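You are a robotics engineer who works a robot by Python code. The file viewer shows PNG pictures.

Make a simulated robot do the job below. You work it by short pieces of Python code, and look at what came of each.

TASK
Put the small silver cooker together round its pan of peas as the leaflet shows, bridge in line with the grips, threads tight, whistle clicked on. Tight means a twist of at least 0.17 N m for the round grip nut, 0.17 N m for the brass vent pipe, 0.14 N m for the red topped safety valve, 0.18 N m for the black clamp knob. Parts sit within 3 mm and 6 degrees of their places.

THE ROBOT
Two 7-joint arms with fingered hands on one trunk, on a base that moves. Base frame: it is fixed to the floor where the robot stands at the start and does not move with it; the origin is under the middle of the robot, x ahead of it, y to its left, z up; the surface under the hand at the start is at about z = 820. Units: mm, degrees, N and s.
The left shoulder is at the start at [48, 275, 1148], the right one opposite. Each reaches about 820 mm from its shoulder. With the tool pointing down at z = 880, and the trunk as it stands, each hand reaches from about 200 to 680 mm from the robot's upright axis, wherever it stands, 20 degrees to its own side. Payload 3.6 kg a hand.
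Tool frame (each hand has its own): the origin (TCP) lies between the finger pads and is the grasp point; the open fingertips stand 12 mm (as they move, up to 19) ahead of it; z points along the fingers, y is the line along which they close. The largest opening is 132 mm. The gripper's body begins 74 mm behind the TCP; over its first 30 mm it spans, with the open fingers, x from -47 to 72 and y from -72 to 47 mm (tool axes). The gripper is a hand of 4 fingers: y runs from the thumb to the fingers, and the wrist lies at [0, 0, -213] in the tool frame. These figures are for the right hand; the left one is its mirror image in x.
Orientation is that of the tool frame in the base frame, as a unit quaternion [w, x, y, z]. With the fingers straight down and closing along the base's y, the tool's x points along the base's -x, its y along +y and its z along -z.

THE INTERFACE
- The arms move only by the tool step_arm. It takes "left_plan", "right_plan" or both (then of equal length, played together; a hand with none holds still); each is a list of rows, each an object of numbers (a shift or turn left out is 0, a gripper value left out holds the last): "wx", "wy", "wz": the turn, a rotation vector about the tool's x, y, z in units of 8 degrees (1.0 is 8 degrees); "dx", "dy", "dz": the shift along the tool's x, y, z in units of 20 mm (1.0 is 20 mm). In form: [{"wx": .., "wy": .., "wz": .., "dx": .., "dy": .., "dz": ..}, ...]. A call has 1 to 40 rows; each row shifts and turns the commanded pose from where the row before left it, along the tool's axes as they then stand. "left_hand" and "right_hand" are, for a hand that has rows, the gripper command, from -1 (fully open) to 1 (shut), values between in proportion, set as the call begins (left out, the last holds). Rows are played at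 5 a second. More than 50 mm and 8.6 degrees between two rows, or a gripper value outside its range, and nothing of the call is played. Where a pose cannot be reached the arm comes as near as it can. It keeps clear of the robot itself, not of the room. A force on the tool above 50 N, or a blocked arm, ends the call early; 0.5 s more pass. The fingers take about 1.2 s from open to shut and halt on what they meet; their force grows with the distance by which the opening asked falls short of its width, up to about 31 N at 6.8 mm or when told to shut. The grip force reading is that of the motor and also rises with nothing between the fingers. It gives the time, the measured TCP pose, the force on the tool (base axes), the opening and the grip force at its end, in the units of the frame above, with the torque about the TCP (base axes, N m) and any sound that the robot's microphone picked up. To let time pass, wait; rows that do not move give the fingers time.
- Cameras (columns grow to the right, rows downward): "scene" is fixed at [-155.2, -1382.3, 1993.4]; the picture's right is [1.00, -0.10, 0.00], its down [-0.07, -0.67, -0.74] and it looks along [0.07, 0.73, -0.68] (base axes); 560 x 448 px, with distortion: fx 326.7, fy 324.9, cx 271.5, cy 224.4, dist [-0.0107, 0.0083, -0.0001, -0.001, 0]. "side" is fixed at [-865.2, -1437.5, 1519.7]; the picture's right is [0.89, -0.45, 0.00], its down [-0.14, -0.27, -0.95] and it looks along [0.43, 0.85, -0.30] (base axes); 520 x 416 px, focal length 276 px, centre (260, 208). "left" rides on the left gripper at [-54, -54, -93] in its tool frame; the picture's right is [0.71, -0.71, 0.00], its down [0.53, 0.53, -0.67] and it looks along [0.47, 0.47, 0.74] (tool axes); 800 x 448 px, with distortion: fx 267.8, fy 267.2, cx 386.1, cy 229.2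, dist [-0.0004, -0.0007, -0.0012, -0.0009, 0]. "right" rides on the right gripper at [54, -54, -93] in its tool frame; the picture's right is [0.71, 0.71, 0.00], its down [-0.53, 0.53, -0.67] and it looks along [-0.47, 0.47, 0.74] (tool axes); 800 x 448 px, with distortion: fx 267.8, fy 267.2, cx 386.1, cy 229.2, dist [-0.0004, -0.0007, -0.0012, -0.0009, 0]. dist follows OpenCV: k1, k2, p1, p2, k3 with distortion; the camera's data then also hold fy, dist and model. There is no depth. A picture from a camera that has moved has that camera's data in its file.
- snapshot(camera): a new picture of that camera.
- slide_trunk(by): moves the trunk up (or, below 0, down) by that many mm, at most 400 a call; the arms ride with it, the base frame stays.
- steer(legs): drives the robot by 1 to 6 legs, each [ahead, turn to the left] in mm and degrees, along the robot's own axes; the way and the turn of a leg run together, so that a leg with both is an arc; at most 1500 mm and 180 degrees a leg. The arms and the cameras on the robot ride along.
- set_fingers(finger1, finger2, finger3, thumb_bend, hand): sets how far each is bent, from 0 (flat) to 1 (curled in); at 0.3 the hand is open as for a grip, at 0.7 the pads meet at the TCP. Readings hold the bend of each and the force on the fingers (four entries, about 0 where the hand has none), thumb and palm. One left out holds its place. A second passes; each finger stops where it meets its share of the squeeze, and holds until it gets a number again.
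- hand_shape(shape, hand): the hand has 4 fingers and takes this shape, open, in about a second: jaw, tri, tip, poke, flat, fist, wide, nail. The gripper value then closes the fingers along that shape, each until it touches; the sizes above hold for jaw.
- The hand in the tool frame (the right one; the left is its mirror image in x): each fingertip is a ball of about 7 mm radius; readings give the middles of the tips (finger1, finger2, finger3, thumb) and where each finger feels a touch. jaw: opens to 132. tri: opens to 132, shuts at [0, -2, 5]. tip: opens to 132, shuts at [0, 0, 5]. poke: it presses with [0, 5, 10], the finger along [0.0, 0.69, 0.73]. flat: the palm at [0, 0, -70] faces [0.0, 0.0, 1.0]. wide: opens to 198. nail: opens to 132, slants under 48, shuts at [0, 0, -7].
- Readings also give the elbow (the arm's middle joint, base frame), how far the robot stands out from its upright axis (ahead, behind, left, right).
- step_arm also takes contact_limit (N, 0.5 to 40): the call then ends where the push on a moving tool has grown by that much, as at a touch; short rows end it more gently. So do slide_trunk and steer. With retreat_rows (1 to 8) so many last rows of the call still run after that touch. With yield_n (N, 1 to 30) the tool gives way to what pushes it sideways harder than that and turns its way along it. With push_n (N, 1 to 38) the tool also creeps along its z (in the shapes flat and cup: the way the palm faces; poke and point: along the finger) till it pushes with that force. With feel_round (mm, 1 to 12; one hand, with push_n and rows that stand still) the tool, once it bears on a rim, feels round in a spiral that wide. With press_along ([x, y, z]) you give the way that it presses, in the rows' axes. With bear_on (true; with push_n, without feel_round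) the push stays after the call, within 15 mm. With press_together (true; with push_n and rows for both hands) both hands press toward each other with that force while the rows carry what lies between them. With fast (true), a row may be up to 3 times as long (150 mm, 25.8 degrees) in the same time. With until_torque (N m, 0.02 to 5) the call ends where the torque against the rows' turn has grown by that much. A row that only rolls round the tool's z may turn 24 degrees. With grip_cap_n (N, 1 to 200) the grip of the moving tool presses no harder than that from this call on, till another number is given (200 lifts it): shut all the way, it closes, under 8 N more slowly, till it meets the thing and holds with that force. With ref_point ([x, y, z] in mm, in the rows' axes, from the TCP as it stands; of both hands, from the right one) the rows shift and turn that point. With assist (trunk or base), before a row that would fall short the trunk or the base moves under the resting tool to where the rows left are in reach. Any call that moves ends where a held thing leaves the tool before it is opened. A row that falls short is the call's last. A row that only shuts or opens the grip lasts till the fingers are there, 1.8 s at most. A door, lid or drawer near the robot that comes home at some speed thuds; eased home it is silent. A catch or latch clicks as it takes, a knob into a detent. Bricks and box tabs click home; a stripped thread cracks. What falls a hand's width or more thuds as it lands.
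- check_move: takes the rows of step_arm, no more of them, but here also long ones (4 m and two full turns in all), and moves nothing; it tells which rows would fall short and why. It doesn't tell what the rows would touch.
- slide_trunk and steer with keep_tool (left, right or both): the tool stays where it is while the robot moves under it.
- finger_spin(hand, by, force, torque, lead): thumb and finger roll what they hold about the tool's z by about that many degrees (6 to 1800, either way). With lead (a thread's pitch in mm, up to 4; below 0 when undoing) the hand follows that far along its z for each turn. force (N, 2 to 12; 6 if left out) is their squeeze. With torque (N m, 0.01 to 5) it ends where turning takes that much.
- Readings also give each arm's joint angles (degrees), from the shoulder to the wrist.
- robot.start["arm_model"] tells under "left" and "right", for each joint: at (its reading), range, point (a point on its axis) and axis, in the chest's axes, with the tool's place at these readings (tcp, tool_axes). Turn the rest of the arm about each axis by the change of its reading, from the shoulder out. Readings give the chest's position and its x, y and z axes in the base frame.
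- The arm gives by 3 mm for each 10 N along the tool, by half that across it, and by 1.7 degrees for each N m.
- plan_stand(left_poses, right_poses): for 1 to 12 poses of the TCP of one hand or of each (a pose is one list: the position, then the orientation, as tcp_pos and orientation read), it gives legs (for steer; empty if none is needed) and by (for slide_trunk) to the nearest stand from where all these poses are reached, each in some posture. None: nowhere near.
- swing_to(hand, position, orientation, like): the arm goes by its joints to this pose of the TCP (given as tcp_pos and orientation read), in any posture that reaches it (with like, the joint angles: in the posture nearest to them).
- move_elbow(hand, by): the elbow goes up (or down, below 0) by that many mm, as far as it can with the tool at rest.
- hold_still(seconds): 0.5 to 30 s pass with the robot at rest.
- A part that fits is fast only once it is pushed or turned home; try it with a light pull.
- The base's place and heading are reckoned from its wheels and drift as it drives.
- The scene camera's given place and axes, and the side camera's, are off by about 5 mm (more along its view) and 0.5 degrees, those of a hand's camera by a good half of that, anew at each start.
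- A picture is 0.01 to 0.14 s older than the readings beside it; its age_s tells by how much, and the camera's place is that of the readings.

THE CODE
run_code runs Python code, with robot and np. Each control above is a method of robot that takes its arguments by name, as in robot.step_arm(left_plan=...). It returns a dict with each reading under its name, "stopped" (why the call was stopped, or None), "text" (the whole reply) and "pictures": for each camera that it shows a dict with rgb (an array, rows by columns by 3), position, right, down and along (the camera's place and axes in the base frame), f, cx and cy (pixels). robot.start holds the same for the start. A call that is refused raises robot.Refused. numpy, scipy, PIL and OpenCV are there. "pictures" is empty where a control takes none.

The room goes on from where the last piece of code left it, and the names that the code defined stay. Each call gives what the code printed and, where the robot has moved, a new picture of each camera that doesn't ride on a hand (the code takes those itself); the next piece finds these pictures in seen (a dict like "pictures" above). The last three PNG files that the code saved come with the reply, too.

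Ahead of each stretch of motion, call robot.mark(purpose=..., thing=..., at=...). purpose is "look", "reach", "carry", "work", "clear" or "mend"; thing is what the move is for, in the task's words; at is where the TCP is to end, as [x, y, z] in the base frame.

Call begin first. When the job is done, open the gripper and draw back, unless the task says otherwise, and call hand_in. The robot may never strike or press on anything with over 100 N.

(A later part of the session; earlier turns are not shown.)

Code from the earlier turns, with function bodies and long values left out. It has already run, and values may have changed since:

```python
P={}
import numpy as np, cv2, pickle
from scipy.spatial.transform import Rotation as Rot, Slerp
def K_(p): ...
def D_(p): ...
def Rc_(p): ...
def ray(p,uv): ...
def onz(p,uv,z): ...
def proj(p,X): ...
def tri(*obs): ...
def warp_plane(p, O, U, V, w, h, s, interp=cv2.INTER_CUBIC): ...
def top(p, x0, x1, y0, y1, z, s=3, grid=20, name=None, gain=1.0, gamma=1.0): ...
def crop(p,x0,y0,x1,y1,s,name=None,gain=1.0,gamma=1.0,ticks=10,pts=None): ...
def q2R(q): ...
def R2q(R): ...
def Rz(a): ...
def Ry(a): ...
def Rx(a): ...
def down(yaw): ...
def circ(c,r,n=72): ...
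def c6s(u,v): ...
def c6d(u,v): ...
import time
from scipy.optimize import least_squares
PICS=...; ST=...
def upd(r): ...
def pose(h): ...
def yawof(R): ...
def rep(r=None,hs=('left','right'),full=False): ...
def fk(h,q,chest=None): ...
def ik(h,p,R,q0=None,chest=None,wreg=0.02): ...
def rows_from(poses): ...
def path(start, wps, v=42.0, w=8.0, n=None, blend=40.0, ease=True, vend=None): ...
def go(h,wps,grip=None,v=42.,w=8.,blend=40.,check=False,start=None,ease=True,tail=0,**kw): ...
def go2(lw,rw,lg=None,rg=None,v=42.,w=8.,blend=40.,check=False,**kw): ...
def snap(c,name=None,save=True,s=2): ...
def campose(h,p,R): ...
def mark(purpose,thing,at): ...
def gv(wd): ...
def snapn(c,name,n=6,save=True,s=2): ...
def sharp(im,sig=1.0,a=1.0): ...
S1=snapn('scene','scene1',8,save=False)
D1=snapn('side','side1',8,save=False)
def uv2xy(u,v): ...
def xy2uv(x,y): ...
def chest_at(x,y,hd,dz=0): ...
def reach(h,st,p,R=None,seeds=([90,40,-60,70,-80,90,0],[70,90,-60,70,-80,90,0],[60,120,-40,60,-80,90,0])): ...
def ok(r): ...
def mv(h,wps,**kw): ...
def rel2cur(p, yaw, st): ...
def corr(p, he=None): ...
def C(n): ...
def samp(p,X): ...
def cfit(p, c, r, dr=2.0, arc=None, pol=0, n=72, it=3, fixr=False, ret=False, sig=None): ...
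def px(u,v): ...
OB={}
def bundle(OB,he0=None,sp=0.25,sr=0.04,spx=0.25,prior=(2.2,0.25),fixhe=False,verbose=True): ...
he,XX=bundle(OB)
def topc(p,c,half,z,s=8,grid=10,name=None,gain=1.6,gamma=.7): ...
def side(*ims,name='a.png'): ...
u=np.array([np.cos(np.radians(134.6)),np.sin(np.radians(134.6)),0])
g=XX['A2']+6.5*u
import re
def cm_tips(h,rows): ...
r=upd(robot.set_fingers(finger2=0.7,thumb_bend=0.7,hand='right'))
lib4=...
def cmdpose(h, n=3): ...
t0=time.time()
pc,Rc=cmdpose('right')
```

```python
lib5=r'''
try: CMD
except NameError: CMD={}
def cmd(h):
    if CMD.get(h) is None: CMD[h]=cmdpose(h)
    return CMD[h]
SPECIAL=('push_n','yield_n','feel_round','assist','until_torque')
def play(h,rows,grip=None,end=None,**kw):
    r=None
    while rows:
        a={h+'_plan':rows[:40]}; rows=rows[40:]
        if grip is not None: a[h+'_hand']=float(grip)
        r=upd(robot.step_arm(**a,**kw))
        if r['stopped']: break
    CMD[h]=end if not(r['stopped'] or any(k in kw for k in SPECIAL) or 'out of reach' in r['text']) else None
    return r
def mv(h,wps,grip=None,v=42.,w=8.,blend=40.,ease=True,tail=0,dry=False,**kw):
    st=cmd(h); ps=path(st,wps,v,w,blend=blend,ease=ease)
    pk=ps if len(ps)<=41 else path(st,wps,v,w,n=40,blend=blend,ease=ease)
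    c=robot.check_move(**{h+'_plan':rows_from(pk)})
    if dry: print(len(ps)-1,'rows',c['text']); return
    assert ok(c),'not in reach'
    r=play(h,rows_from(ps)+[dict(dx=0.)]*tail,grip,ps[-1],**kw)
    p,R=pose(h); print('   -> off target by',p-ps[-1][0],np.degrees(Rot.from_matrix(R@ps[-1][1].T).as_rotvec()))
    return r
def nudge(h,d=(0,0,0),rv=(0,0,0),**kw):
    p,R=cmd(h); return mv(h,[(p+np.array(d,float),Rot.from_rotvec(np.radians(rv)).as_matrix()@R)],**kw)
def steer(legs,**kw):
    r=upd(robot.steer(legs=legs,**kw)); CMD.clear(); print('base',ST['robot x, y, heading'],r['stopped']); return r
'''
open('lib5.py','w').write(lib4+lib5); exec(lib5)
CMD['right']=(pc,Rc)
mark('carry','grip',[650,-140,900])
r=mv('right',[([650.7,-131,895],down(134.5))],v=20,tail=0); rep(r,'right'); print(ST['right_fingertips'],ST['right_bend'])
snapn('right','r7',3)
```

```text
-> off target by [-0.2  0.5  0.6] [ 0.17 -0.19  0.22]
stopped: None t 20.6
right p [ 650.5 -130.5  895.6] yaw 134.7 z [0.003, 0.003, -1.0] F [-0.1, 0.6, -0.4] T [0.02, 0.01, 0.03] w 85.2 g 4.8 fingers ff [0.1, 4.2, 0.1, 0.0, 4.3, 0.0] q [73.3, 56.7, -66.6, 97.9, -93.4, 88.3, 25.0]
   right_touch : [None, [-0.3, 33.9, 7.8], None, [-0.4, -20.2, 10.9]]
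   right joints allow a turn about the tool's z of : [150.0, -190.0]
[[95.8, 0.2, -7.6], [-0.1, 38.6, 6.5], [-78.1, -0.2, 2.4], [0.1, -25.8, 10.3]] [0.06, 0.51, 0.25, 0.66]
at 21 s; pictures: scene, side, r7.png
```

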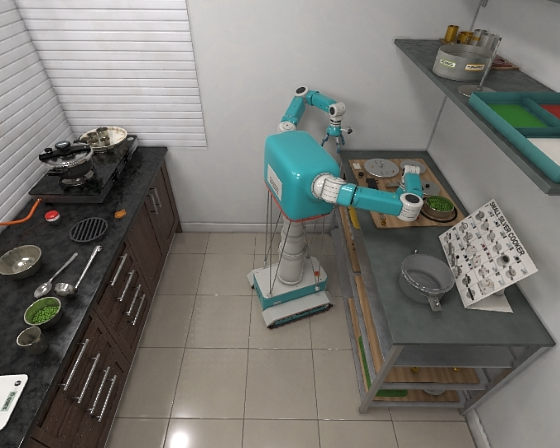

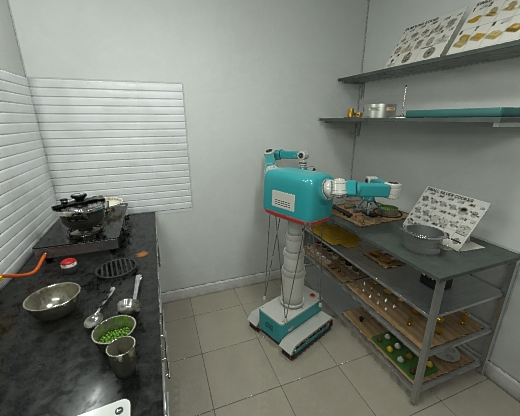

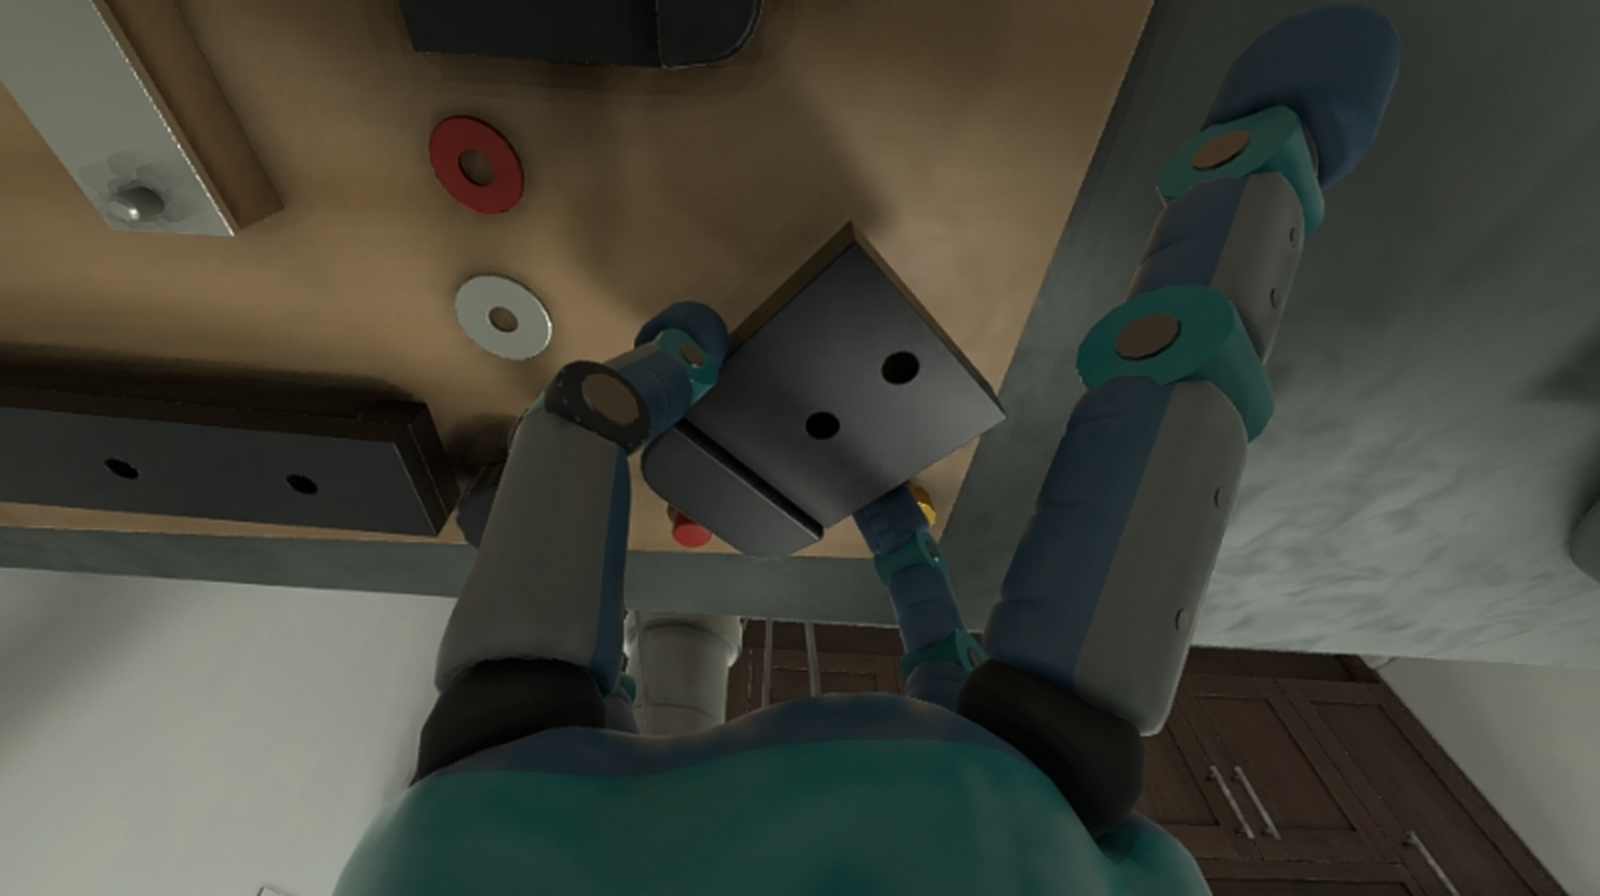

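```python
rad=dict(seal=12,washer=14,A1=3.8,A2=3.8,br1=4.5,br2=4.5,br3=4.5,nut=11)
for n,ks in {'r5':['seal','A1','A2','br1','nut'],'r6':['seal','washer','br1','nut'],'r7':['seal','washer','br1','br2']}.items():
    for k in ks:
        f=cfit(C(n),XX[k],rad[k],dr=2.5); print(n,k,f['c']-XX[k],'r %.2f med %.2f n %d'%(f['r'],f['med'],f['n'])); OB[k][n]=f['uv']
he,XX=bundle(OB)
crop(S1,390,235,470,320,12,'a.png',gain=1.6,gamma=.8)
crop(D1,390,210,470,265,12,'b.png',gain=1.6,gamma=.8)
```

```text
r5 seal [-1.11 -0.63  0.  ] r 12.21 med 0.15 n 72
r5 A1 [-0.88 -1.19  0.  ] r 3.98 med 0.04 n 72
r5 A2 [-0.99 -1.1   0.  ] r 3.96 med 0.04 n 72
r5 br1 [-3.31  1.25  0.  ] r 4.97 med 0.12 n 72
r5 nut [-1.76 -1.06  0.  ] r 11.71 med 0.24 n 72
r6 seal [-1.77  0.77  0.  ] r 12.21 med 0.13 n 72
r6 washer [-1.39  0.4   0.  ] r 14.57 med 0.10 n 64
Traceback (most recent call last):
  File "code21", line 5, in <module>
    f=cfit(C(n),XX[k],rad[k],dr=2.5); print(n,k,f['c']-XX[k],'r %.2f med %.2f n %d'%(f['r'],f['med'],f['n'])); OB[k][n]=f['uv']
                                                ~^^^^^
TypeError: 'NoneType' object is not subscriptable
at 21 s; pictures: none, as the robot has not moved
```

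```python
OB['seal'].pop('r6');OB['washer'].pop('r6');OB['br1'].pop('r5')
for n,ks in {'r6':['seal','washer'],'r7':['seal','washer','br1','br2']}.items():
    for k in ks:
        f=cfit(C(n),XX[k],rad[k],dr=3.5)
        if f: print(n,k,f['c']-XX[k],'r %.2f med %.2f n %d'%(f['r'],f['med'],f['n'])); OB[k][n]=f['uv']
for n,uv in(('r5',(180,611)),('r6',(200,598))):
    f=cfit(C(n),onz(C(n),px(*uv),850.3),4.5,dr=2); print(f); OB['br1'][n]=f['uv']
he,XX=bundle(OB,sp=.4,sr=.1)
crop(S1,390,235,470,320,12,'a.png',gain=1.6,gamma=.8)
crop(D1,390,210,470,265,12,'b.png',gain=1.6,gamma=.8)
```

```text
r6 seal [-1.78  0.79  0.  ] r 12.19 med 0.15 n 72
r6 washer [-1.39  0.38  0.  ] r 14.58 med 0.12 n 64
r7 seal [-1.28 -0.64  0.  ] r 11.91 med 0.11 n 72
r7 washer [-0.36 -1.05  0.  ] r 14.41 med 0.06 n 71
r7 br1 [-1.52 -1.09  0.  ] r 4.87 med 0.10 n 72
r7 br2 [-0.75 -2.3   0.  ] r 4.59 med 0.14 n 72
{'c': array([591.7 ,  43.84, 850.3 ]), 'r': 4.974297099800152, 'med': 0.10009165426749034, 'n': 72, 'uv': array([ 90.09, 305.63])}
{'c': array([590.29,  46.11, 850.3 ]), 'r': 5.0393173601642545, 'med': 0.15012573434627008, 'n': 72, 'uv': array([ 99.96, 299.31])}
he [-0.77 -1.39 -1.18  0.01 -0.1  -0.05] sd [0.58 1.63 1.78 0.12 0.18 0.2 ] rms px 0.11587854006006139
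  pose r2 [-0.09  0.03 -0.11  0.02 -0.03 -0.03]
  pose r3 [ 0.13 -0.18  0.41  0.02  0.07 -0.02]
  pose r4 [ 0.19  0.4   0.13 -0.11  0.05 -0.01]
  pose r5 [-0.67  0.11 -0.01  0.04 -0.03  0.01]
  pose r6 [ 0.12 -0.52  0.09  0.07  0.04  0.05]
  pose r7 [ 0.16  0.07 -0.66 -0.04 -0.14 -0.01]
   seal [692.23 -50.04 830.69]
   washer [648.08 -42.05 831.02]
   A1 [ 671.9  -150.43  842.88]
   A2 [ 656.58 -134.79  842.91]
   B1 [743.9  -62.86 843.76]
   B2 [742.94 -84.03 842.63]
   nut [ 571.67 -141.76  841.59]
   br1 [594.92  40.6  852.23]
   br2 [602.38  99.93 852.05]
   br3 [609.61 160.25 851.19]
   triv [936.72 312.94 840.05]
at 21 s; pictures: a.png, b.png
```

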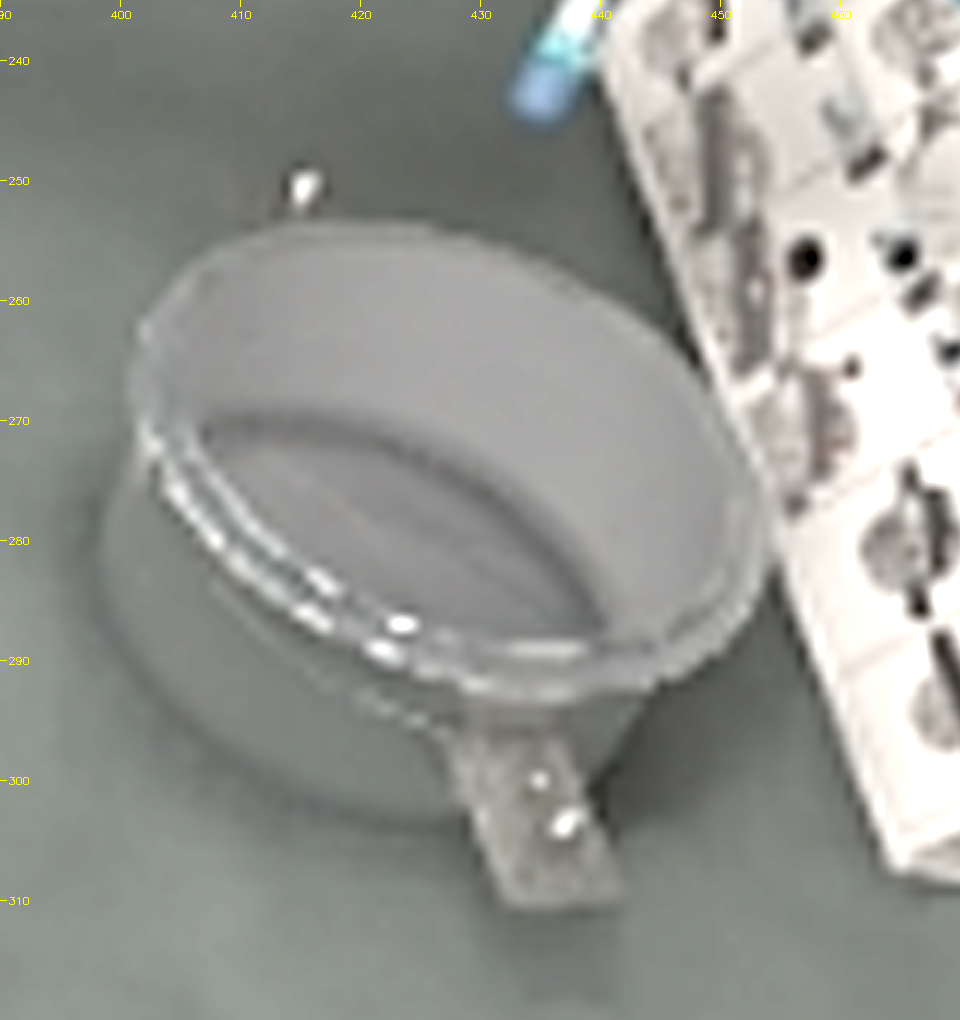

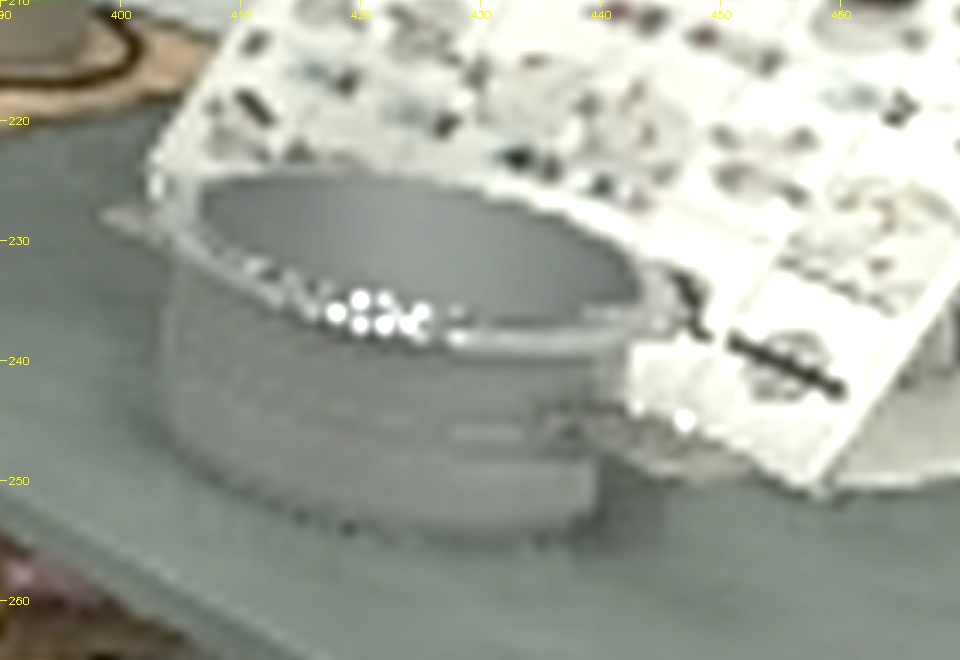

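```python
HE=he+1.8*np.array([0,.668,-.744,0,0,0]); print(HE)
print('far stud',tri((S1,(437,303.5)),(D1,(447,245))),'near stud',tri((S1,(415.3,250.5)),(D1,(403,225.5))))
for nm,p in(('scene',S1),('side',D1)):
    for z in(935,):
        pts={'scene':[(401,268),(410,255.5),(420,253.5),(435,257.5),(448,266.5),(454,278),(448,290),(435,293.5),(420,289.5),(407,281)],'side':[(404,228),(412,224),(420,223.3),(432,225.5),(443,230),(446,235),(440,239),(430,239),(415,236)]}[nm]
        E=np.array([onz(p,q,z) for q in pts]); s=least_squares(lambda x:np.linalg.norm(E[:,:2]-x[:2],axis=1)-x[2],[570,-580,108]); print(nm,z,s.x)
p0=corr(P['right']); 
side(top(p0,440,720,-720,-400,930,s=2.5,grid=20,gain=1.4),top(C('leaf1'),440,720,-720,-400,930,s=2.5,grid=20,gain=1.4))
```

```text
[-0.77 -0.19 -2.52  0.01 -0.1  -0.05]
far stud (array([ 552.32, -727.03,  914.6 ]), [3.23, 3.23]) near stud (array([ 583.49, -452.33,  918.61]), [3.05, 3.05])
scene 935 [ 568.6  -594.06  104.37]
side 935 [ 582.42 -581.21  111.04]
at 21 s; pictures: a.png
```

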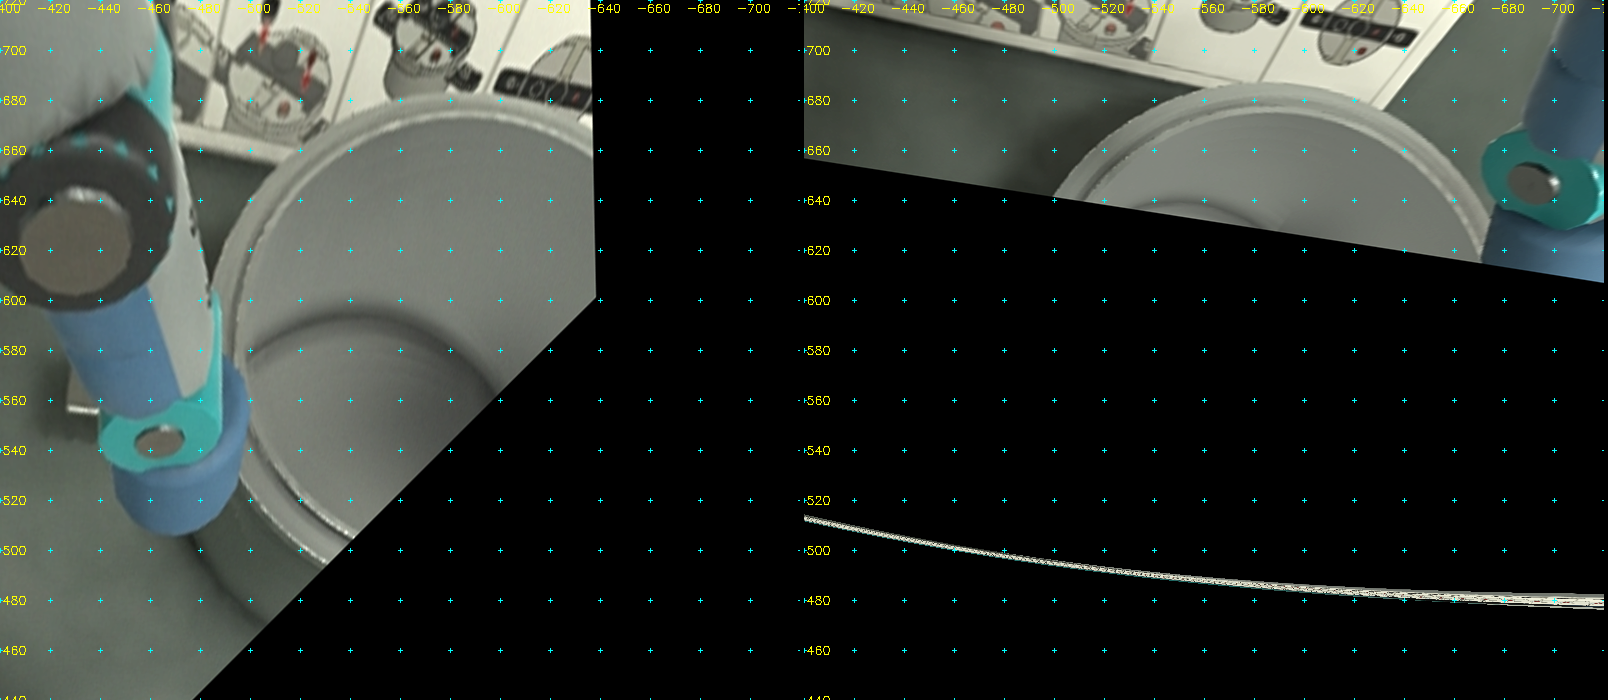

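```python
mark('carry','grip',[592,-405,965])
r=mv('right',[([645,-190,985],down(130)),([590,-400,1005],down(118))],blend=60); rep(r,'right')
snapn('right','r8',4)
r=mv('right',[([590,-405,962],down(84))]); rep(r,'right'); print(ST['right_fingertips'],ST['right_bend'])
snapn('right','r9',4)
```

```text
-> off target by [0.4 0.5 1.9] [-0.16 -0.04 -0.01]
stopped: None t 23.0
right p [ 590.4 -399.5 1006.9] yaw 118.0 z [0.001, -0.003, -1.0] F [-0.3, -1.0, -0.1] T [0.03, -0.03, 0.02] w 85.2 g 3.8 fingers ff [0.0, 4.2, 0.0, 0.1, 4.4, 0.1] q [65.7, 106.1, -58.7, 110.5, -72.9, 88.2, 8.7]
   right_touch : [None, [0.5, 33.7, 7.1], None, [0.0, -20.5, 10.5]]
   right joints allow a turn about the tool's z of : [160.0, -180.0]
   -> off target by [ 0.6 -0.7  0.9] [-0.17 -0.15 -0.  ]
stopped: None t 24.6
right p [ 590.6 -405.7  962.9] yaw 84.0 z [0.003, -0.003, -1.0] F [0.7, 0.0, -0.1] T [-0.03, 0.03, -0.02] w 85.2 g 3.8 fingers ff [0.1, 4.2, 0.0, 0.0, 4.2, 0.0] q [60.5, 106.1, -61.4, 112.3, -76.0, 80.6, 42.4]
   right_touch : [None, [-0.1, 34.0, 7.1], None, [-0.4, -20.5, 11.2]]
   right joints allow a turn about the tool's z of : [130.0, -210.0]
[[95.8, 0.2, -7.6], [-0.1, 38.6, 6.5], [-78.1, -0.2, 2.4], [0.1, -25.8, 10.3]] [0.06, 0.51, 0.25, 0.66]
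at 25 s; pictures: scene, side, r8.png, r9.png
```

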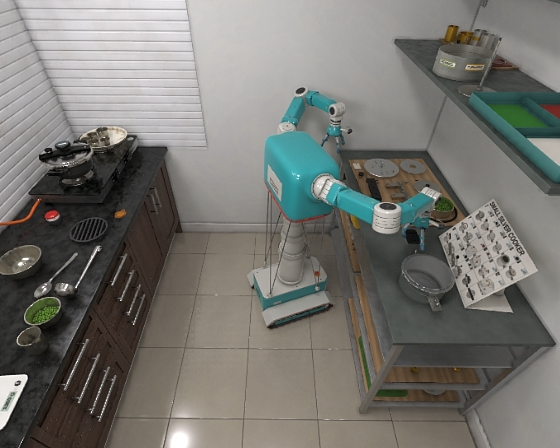

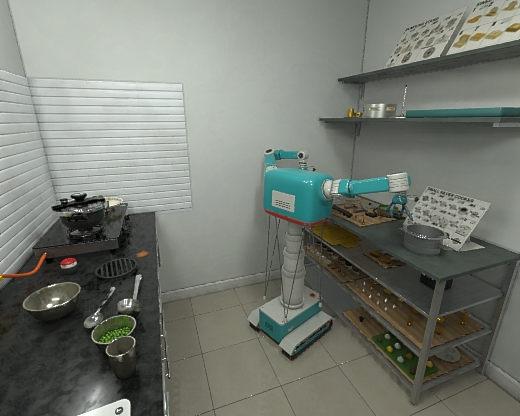

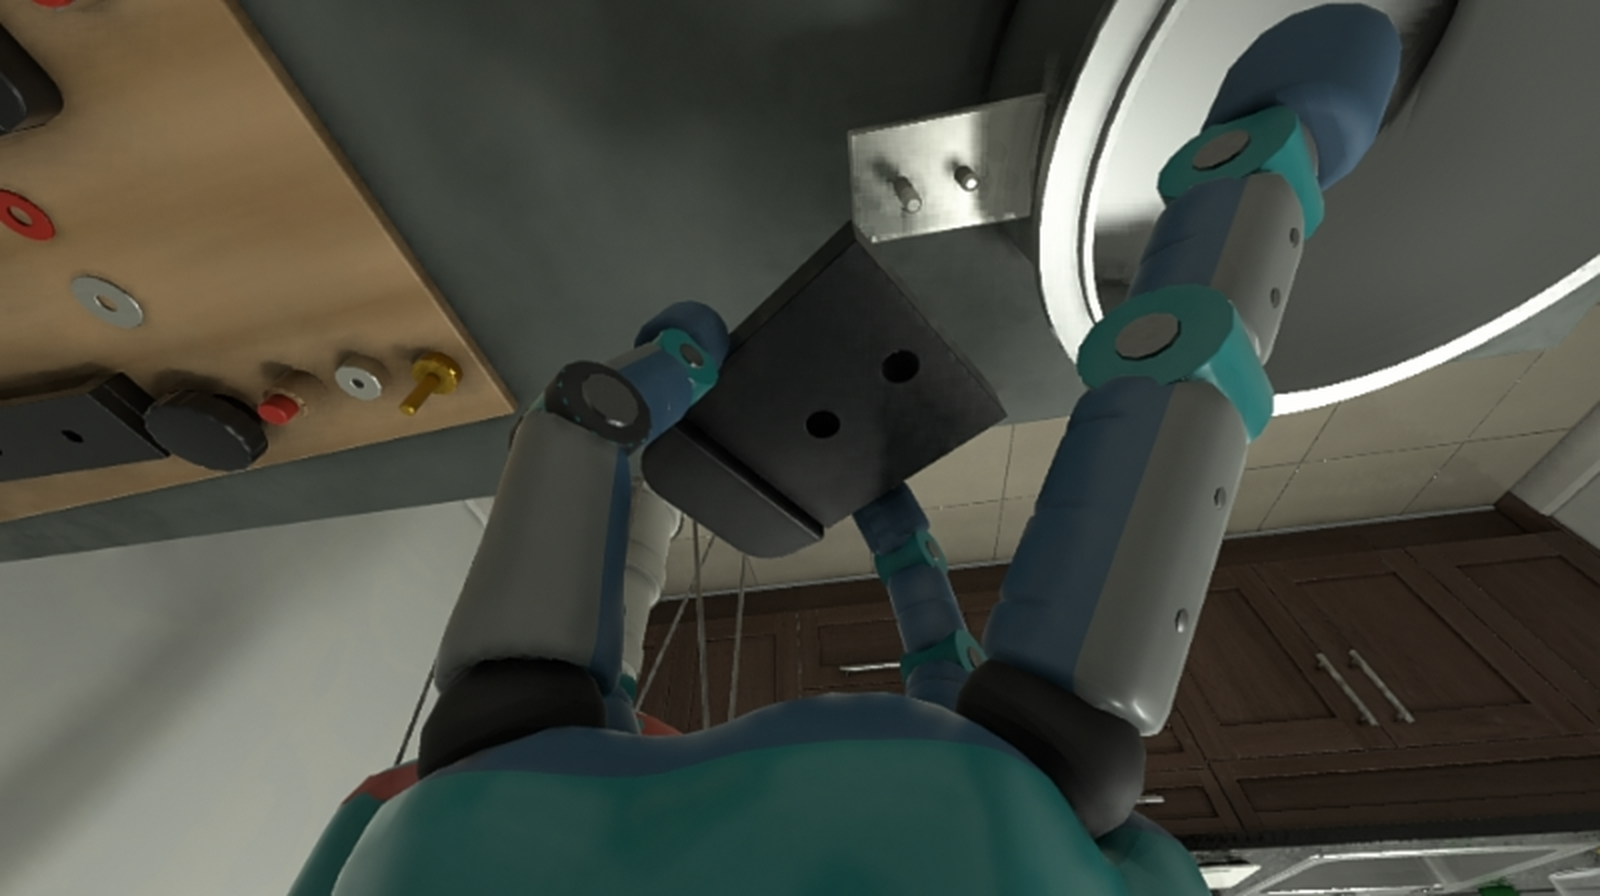

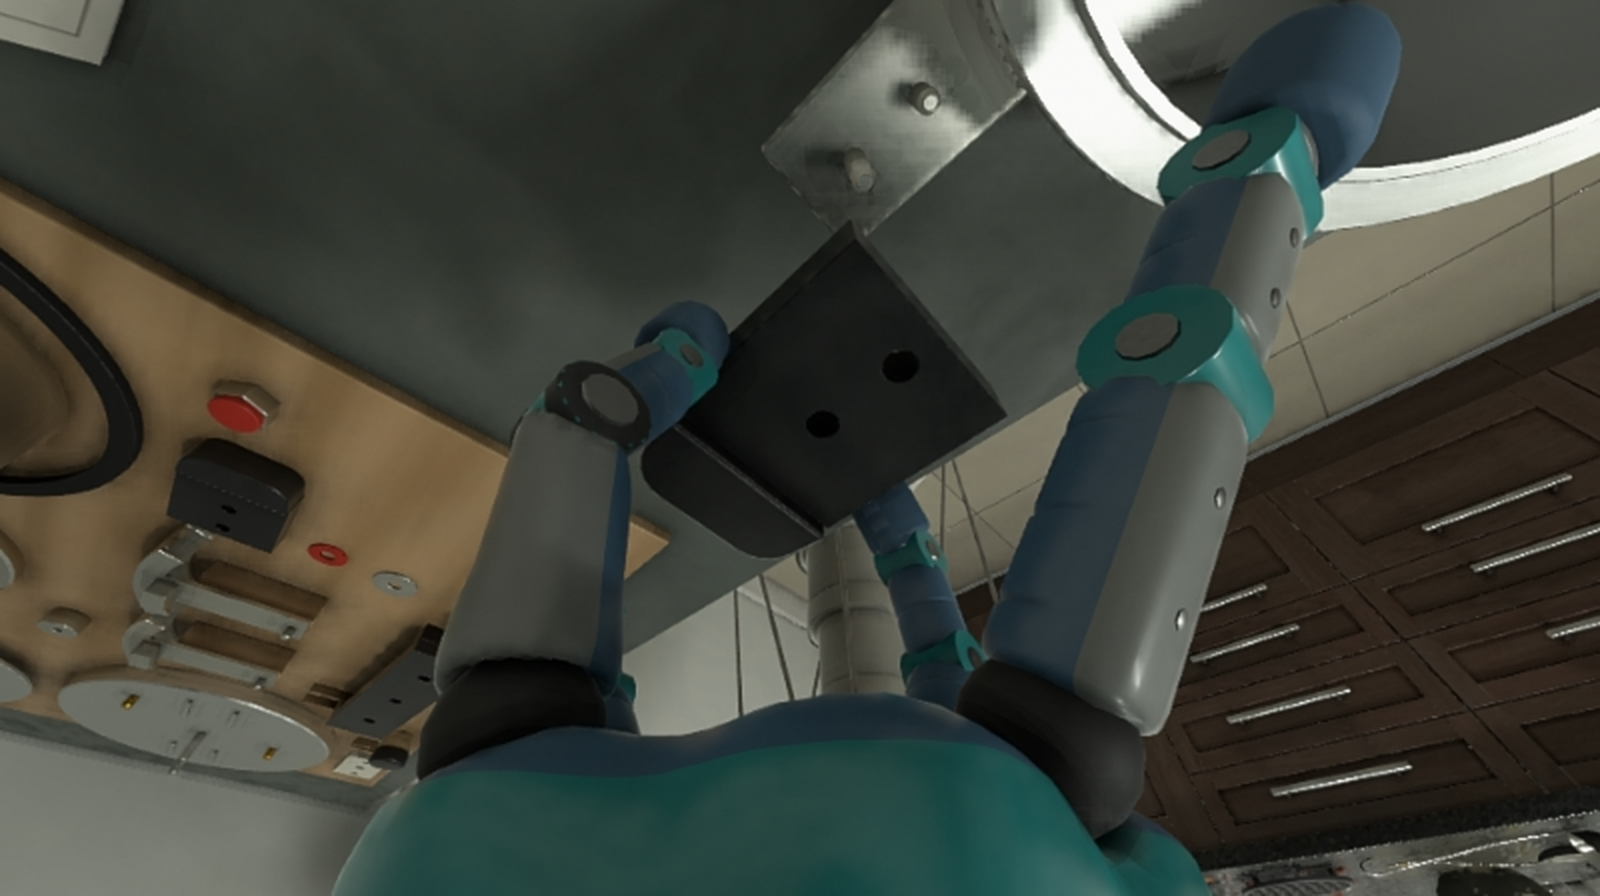

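```python
crop(PICS['r8'],415,40,535,130,12,'a.png',gain=1.0,gamma=.8,ticks=5)
crop(PICS['r9'],372,10,522,125,11,'b.png',gain=1.0,gamma=.8,ticks=5)
crop(PICS['r7'],310,100,520,290,7,'c.png',gain=2,gamma=.7,ticks=10)
```

```text
at 25 s; pictures: a.png, b.png, c.png
```

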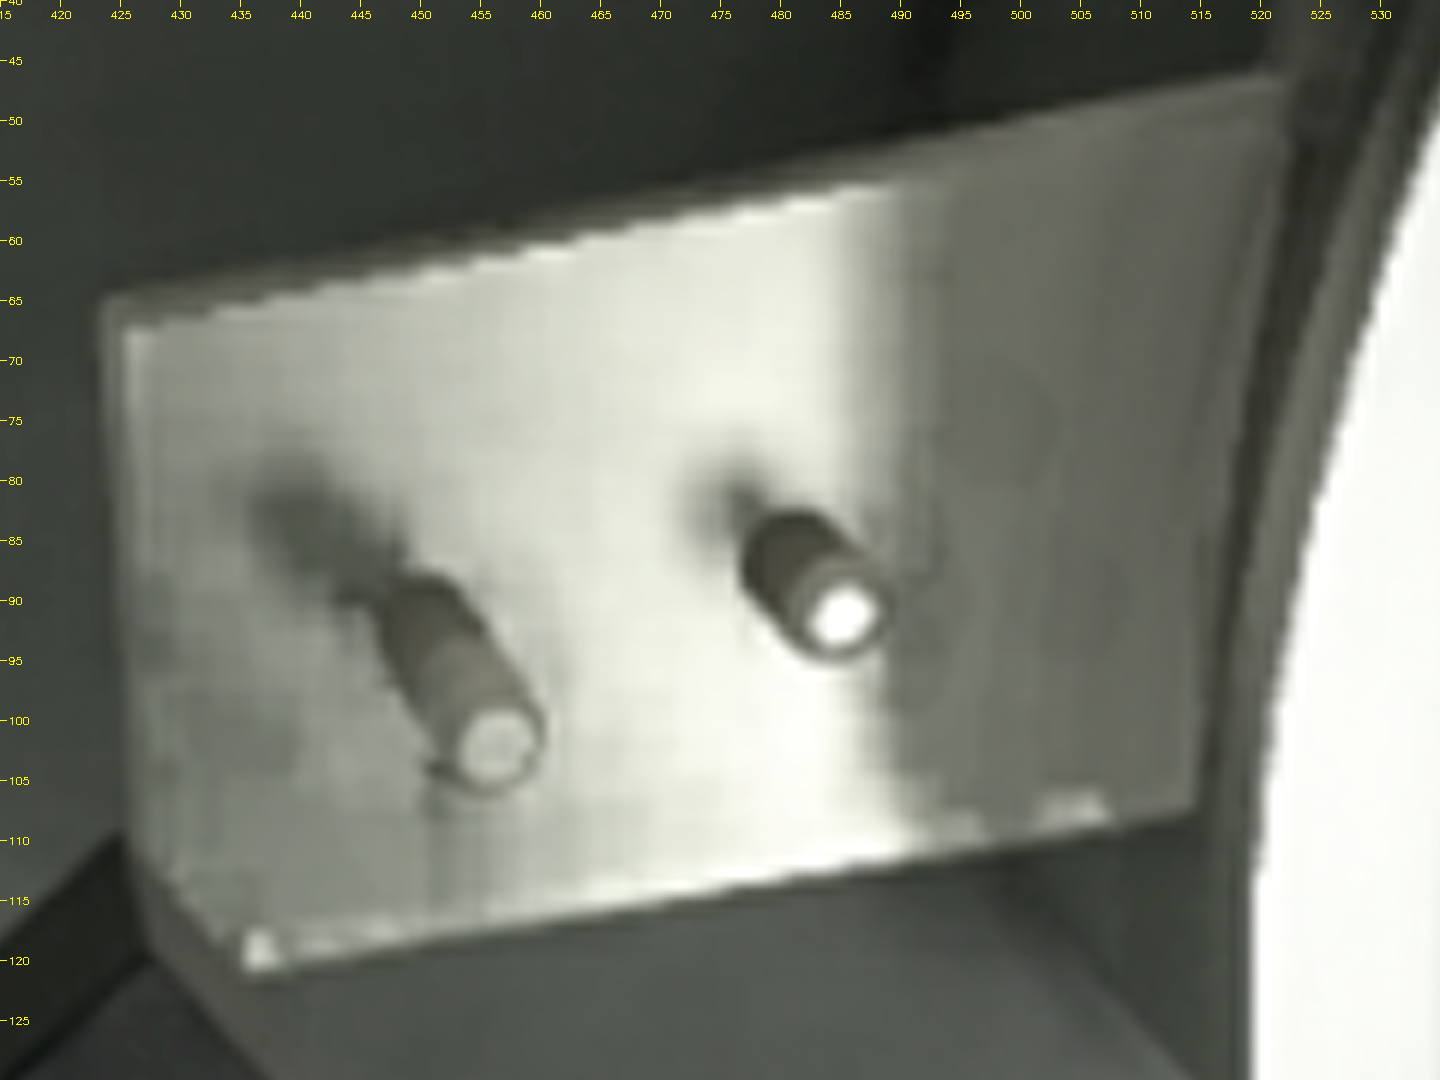

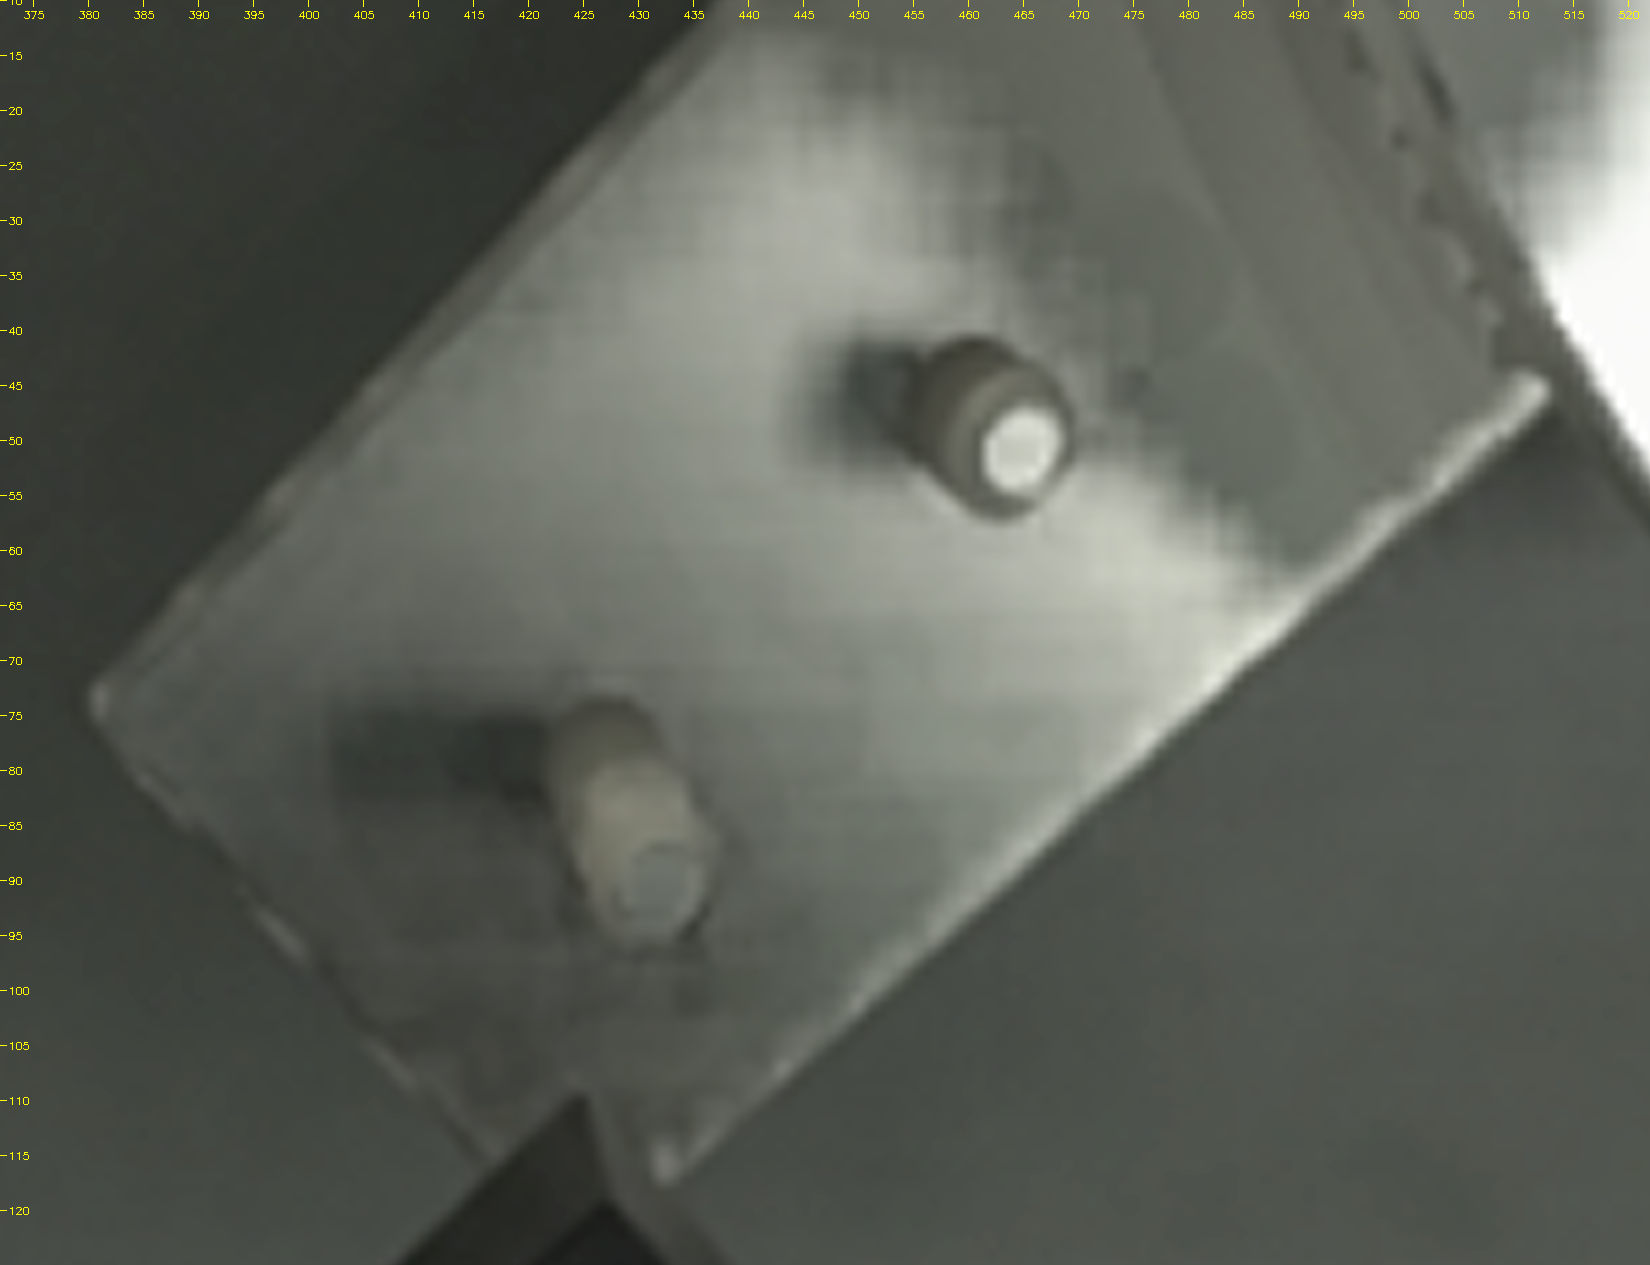

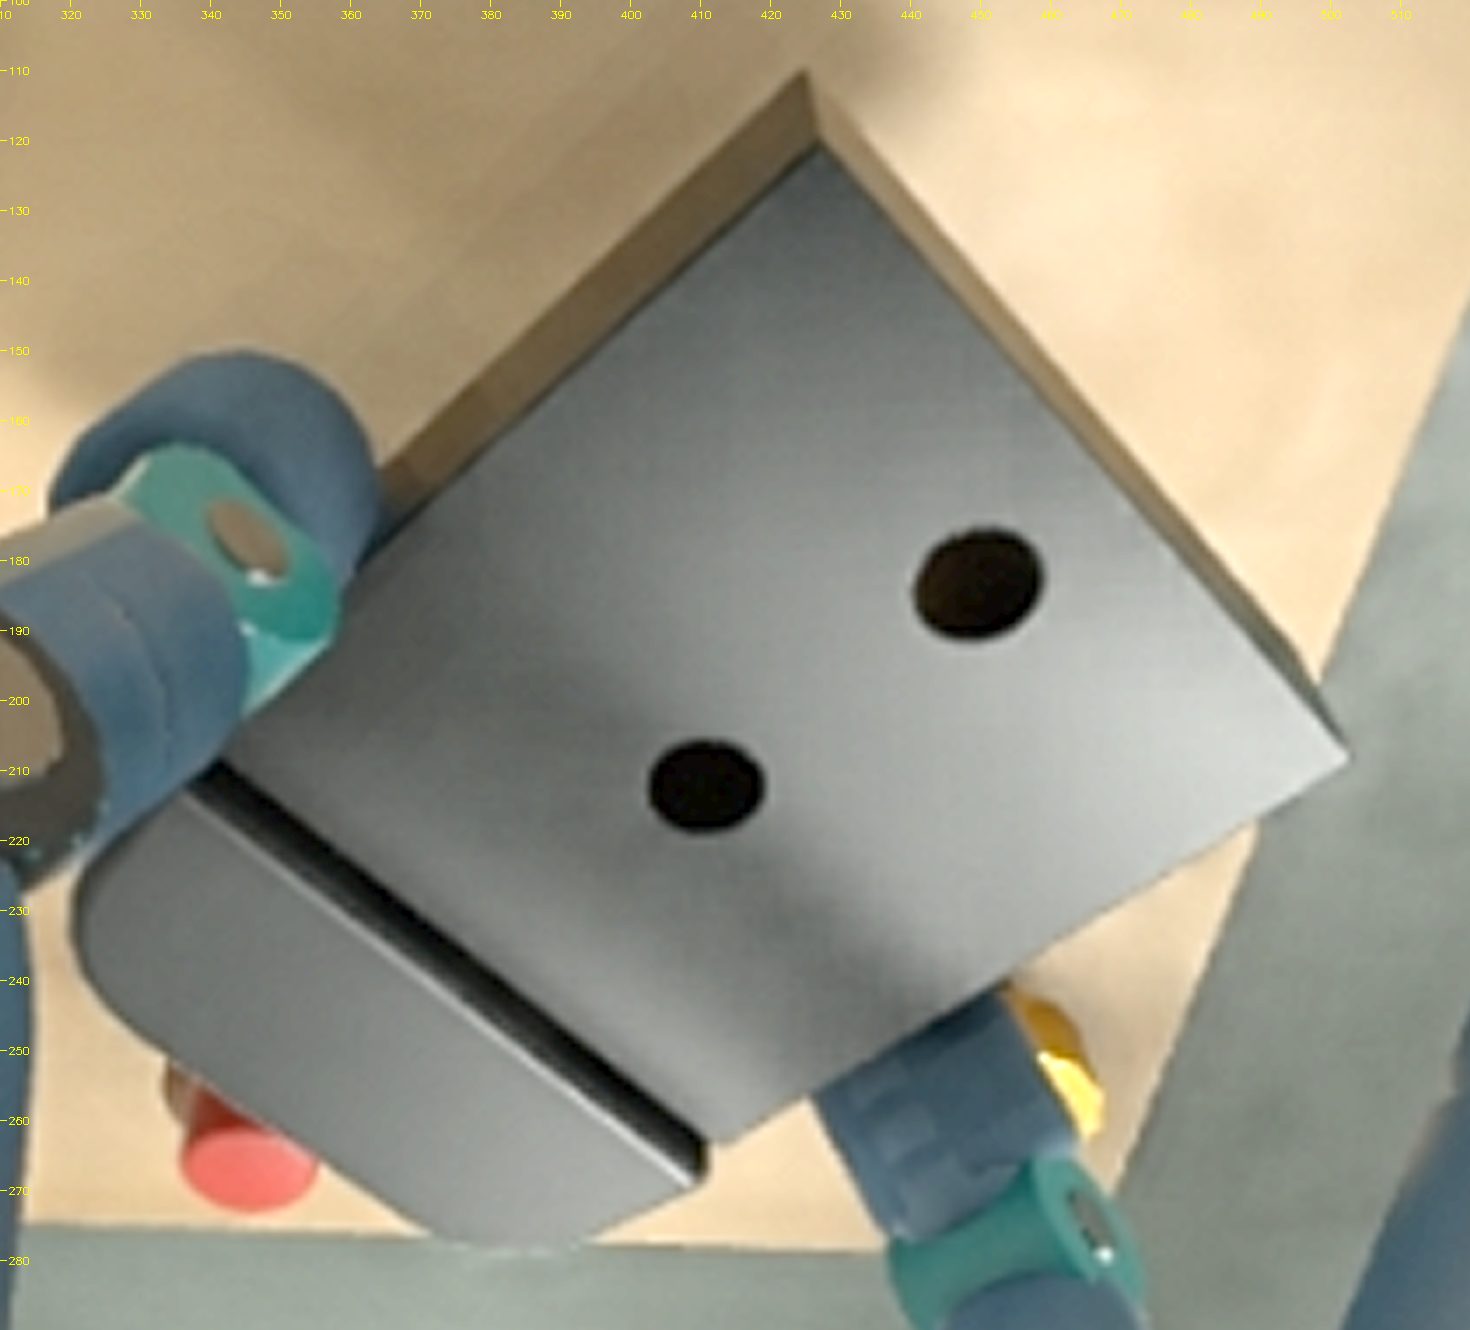

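```python
def tool_cam(n=None,p=None):
    # the calibrated camera in the tool frame, with the picture
    q=dict(PICS[n] if p is None else p); q.update(campose('right',np.zeros(3),np.eye(3))); q['right'],q['down'],q['along']=TCR[:,0],TCR[:,1],TCR[:,2]; q['position']=TCP_
    return corr(q)
# nominal camera in the tool frame, averaged from the pictures' data
As=[];Bs=[]
for n,p in PICS.items():
    if 'tcp' in p: t,R=p['tcp']; As.append(R.T@(p['position']-t)); Bs.append(R.T@Rc_(p))
TCP_=np.mean(As,0); u_,s_,vt_=np.linalg.svd(np.mean(Bs,0)); TCR=u_@vt_; print(TCP_,np.std(As,0),TCR.round(4).tolist())
o8=dict(stud=(456.4,102.1),pin=(485.2,91.3),cor=(425.6,67.3)); o9=dict(stud=(432.2,90.5),pin=(464.9,51.0),cor=(381.1,74.4))
BX={}
for k in o8: BX[k],e=tri((C('r8'),o8[k]),(C('r9'),o9[k])); print(k,BX[k],e)
d=BX['stud']-BX['pin']; print(np.linalg.norm(d[:2]),np.degrees(np.arctan2(d[1],d[0])))
for n,o in(('r8',o8),('r9',o9)):
    a=onz(C(n),o['stud'],BX['stud'][2]); b=onz(C(n),o['pin'],BX['pin'][2]); print(n,a,b,np.linalg.norm((a-b)[:2]),np.degrees(np.arctan2(*(a-b)[1::-1])))
print('bases r8',onz(C('r8'),(450.3,92),BX['cor'][2]),onz(C('r8'),(481.2,86.8),BX['cor'][2]))
print('bases r9',onz(C('r9'),(427.2,78.8),BX['cor'][2]),onz(C('r9'),(460.2,46.6),BX['cor'][2]))
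# grip in hand
T7=tool_cam('r7')
g7=dict(h1=(310+978/7,100+585/7),h2=(310+706/7,100+786/7),c1=(310+821/7,100+146/7),c2=(310+1349/7,100+759/7),b1=(310+805/7,100+69/7))
for z in(0,1.5,3):
    X={k:onz(T7,v,z) for k,v in g7.items()}; print(z,{k:v[:2] for k,v in X.items()},np.linalg.norm(X['h1']-X['h2']),np.linalg.norm(X['c1']-X['c2']))
crop(PICS['r5'],300,90,510,285,7,'c.png',gain=2,gamma=.7,ticks=10)
```

```text
[ 53.73 -53.73 -92.32] [0.99 1.12 0.66] [[0.7069, -0.5259, -0.473], [0.7073, 0.5258, 0.4725], [0.0001, -0.6686, 0.7437]]
stud [ 599.56 -449.32  914.26] [0.94, 0.94]
pin [ 596.98 -470.31  903.84] [1.06, 1.06]
cor [ 620.28 -435.32  891.68] [0.84, 0.84]
21.153309289393416 83.00532173089421
r8 [ 600.51 -449.53  914.26] [ 598.05 -470.58  903.84] 21.191651624796222 83.31860270155433
r9 [ 598.62 -449.04  914.26] [ 595.93 -469.99  903.84] 21.129898754678408 82.69076808064582
bases r8 [ 600.66 -449.55  891.68] [ 597.66 -471.03  891.68]
bases r9 [ 598.59 -449.16  891.68] [ 595.86 -470.25  891.68]
0 {'h1': array([30.75,  4.65]), 'h2': array([9.55, 4.65]), 'c1': array([ 40.33, -21.56]), 'c2': array([39.67, 31.69]), 'b1': array([ 42.11, -24.95])} 21.19656401511966 53.25519780665485
1.5 {'h1': array([30.37,  5.61]), 'h2': array([8.83, 5.61]), 'c1': array([ 40.11, -21.02]), 'c2': array([39.44, 33.08]), 'b1': array([ 41.91, -24.46])} 21.53456697901726 54.10441160794652
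3 {'h1': array([29.99,  6.57]), 'h2': array([8.12, 6.57]), 'c1': array([ 39.88, -20.48]), 'c2': array([39.2 , 34.47]), 'b1': array([ 41.71, -23.98])} 21.87256994291484 54.95362540923818
at 25 s; pictures: c.png
```

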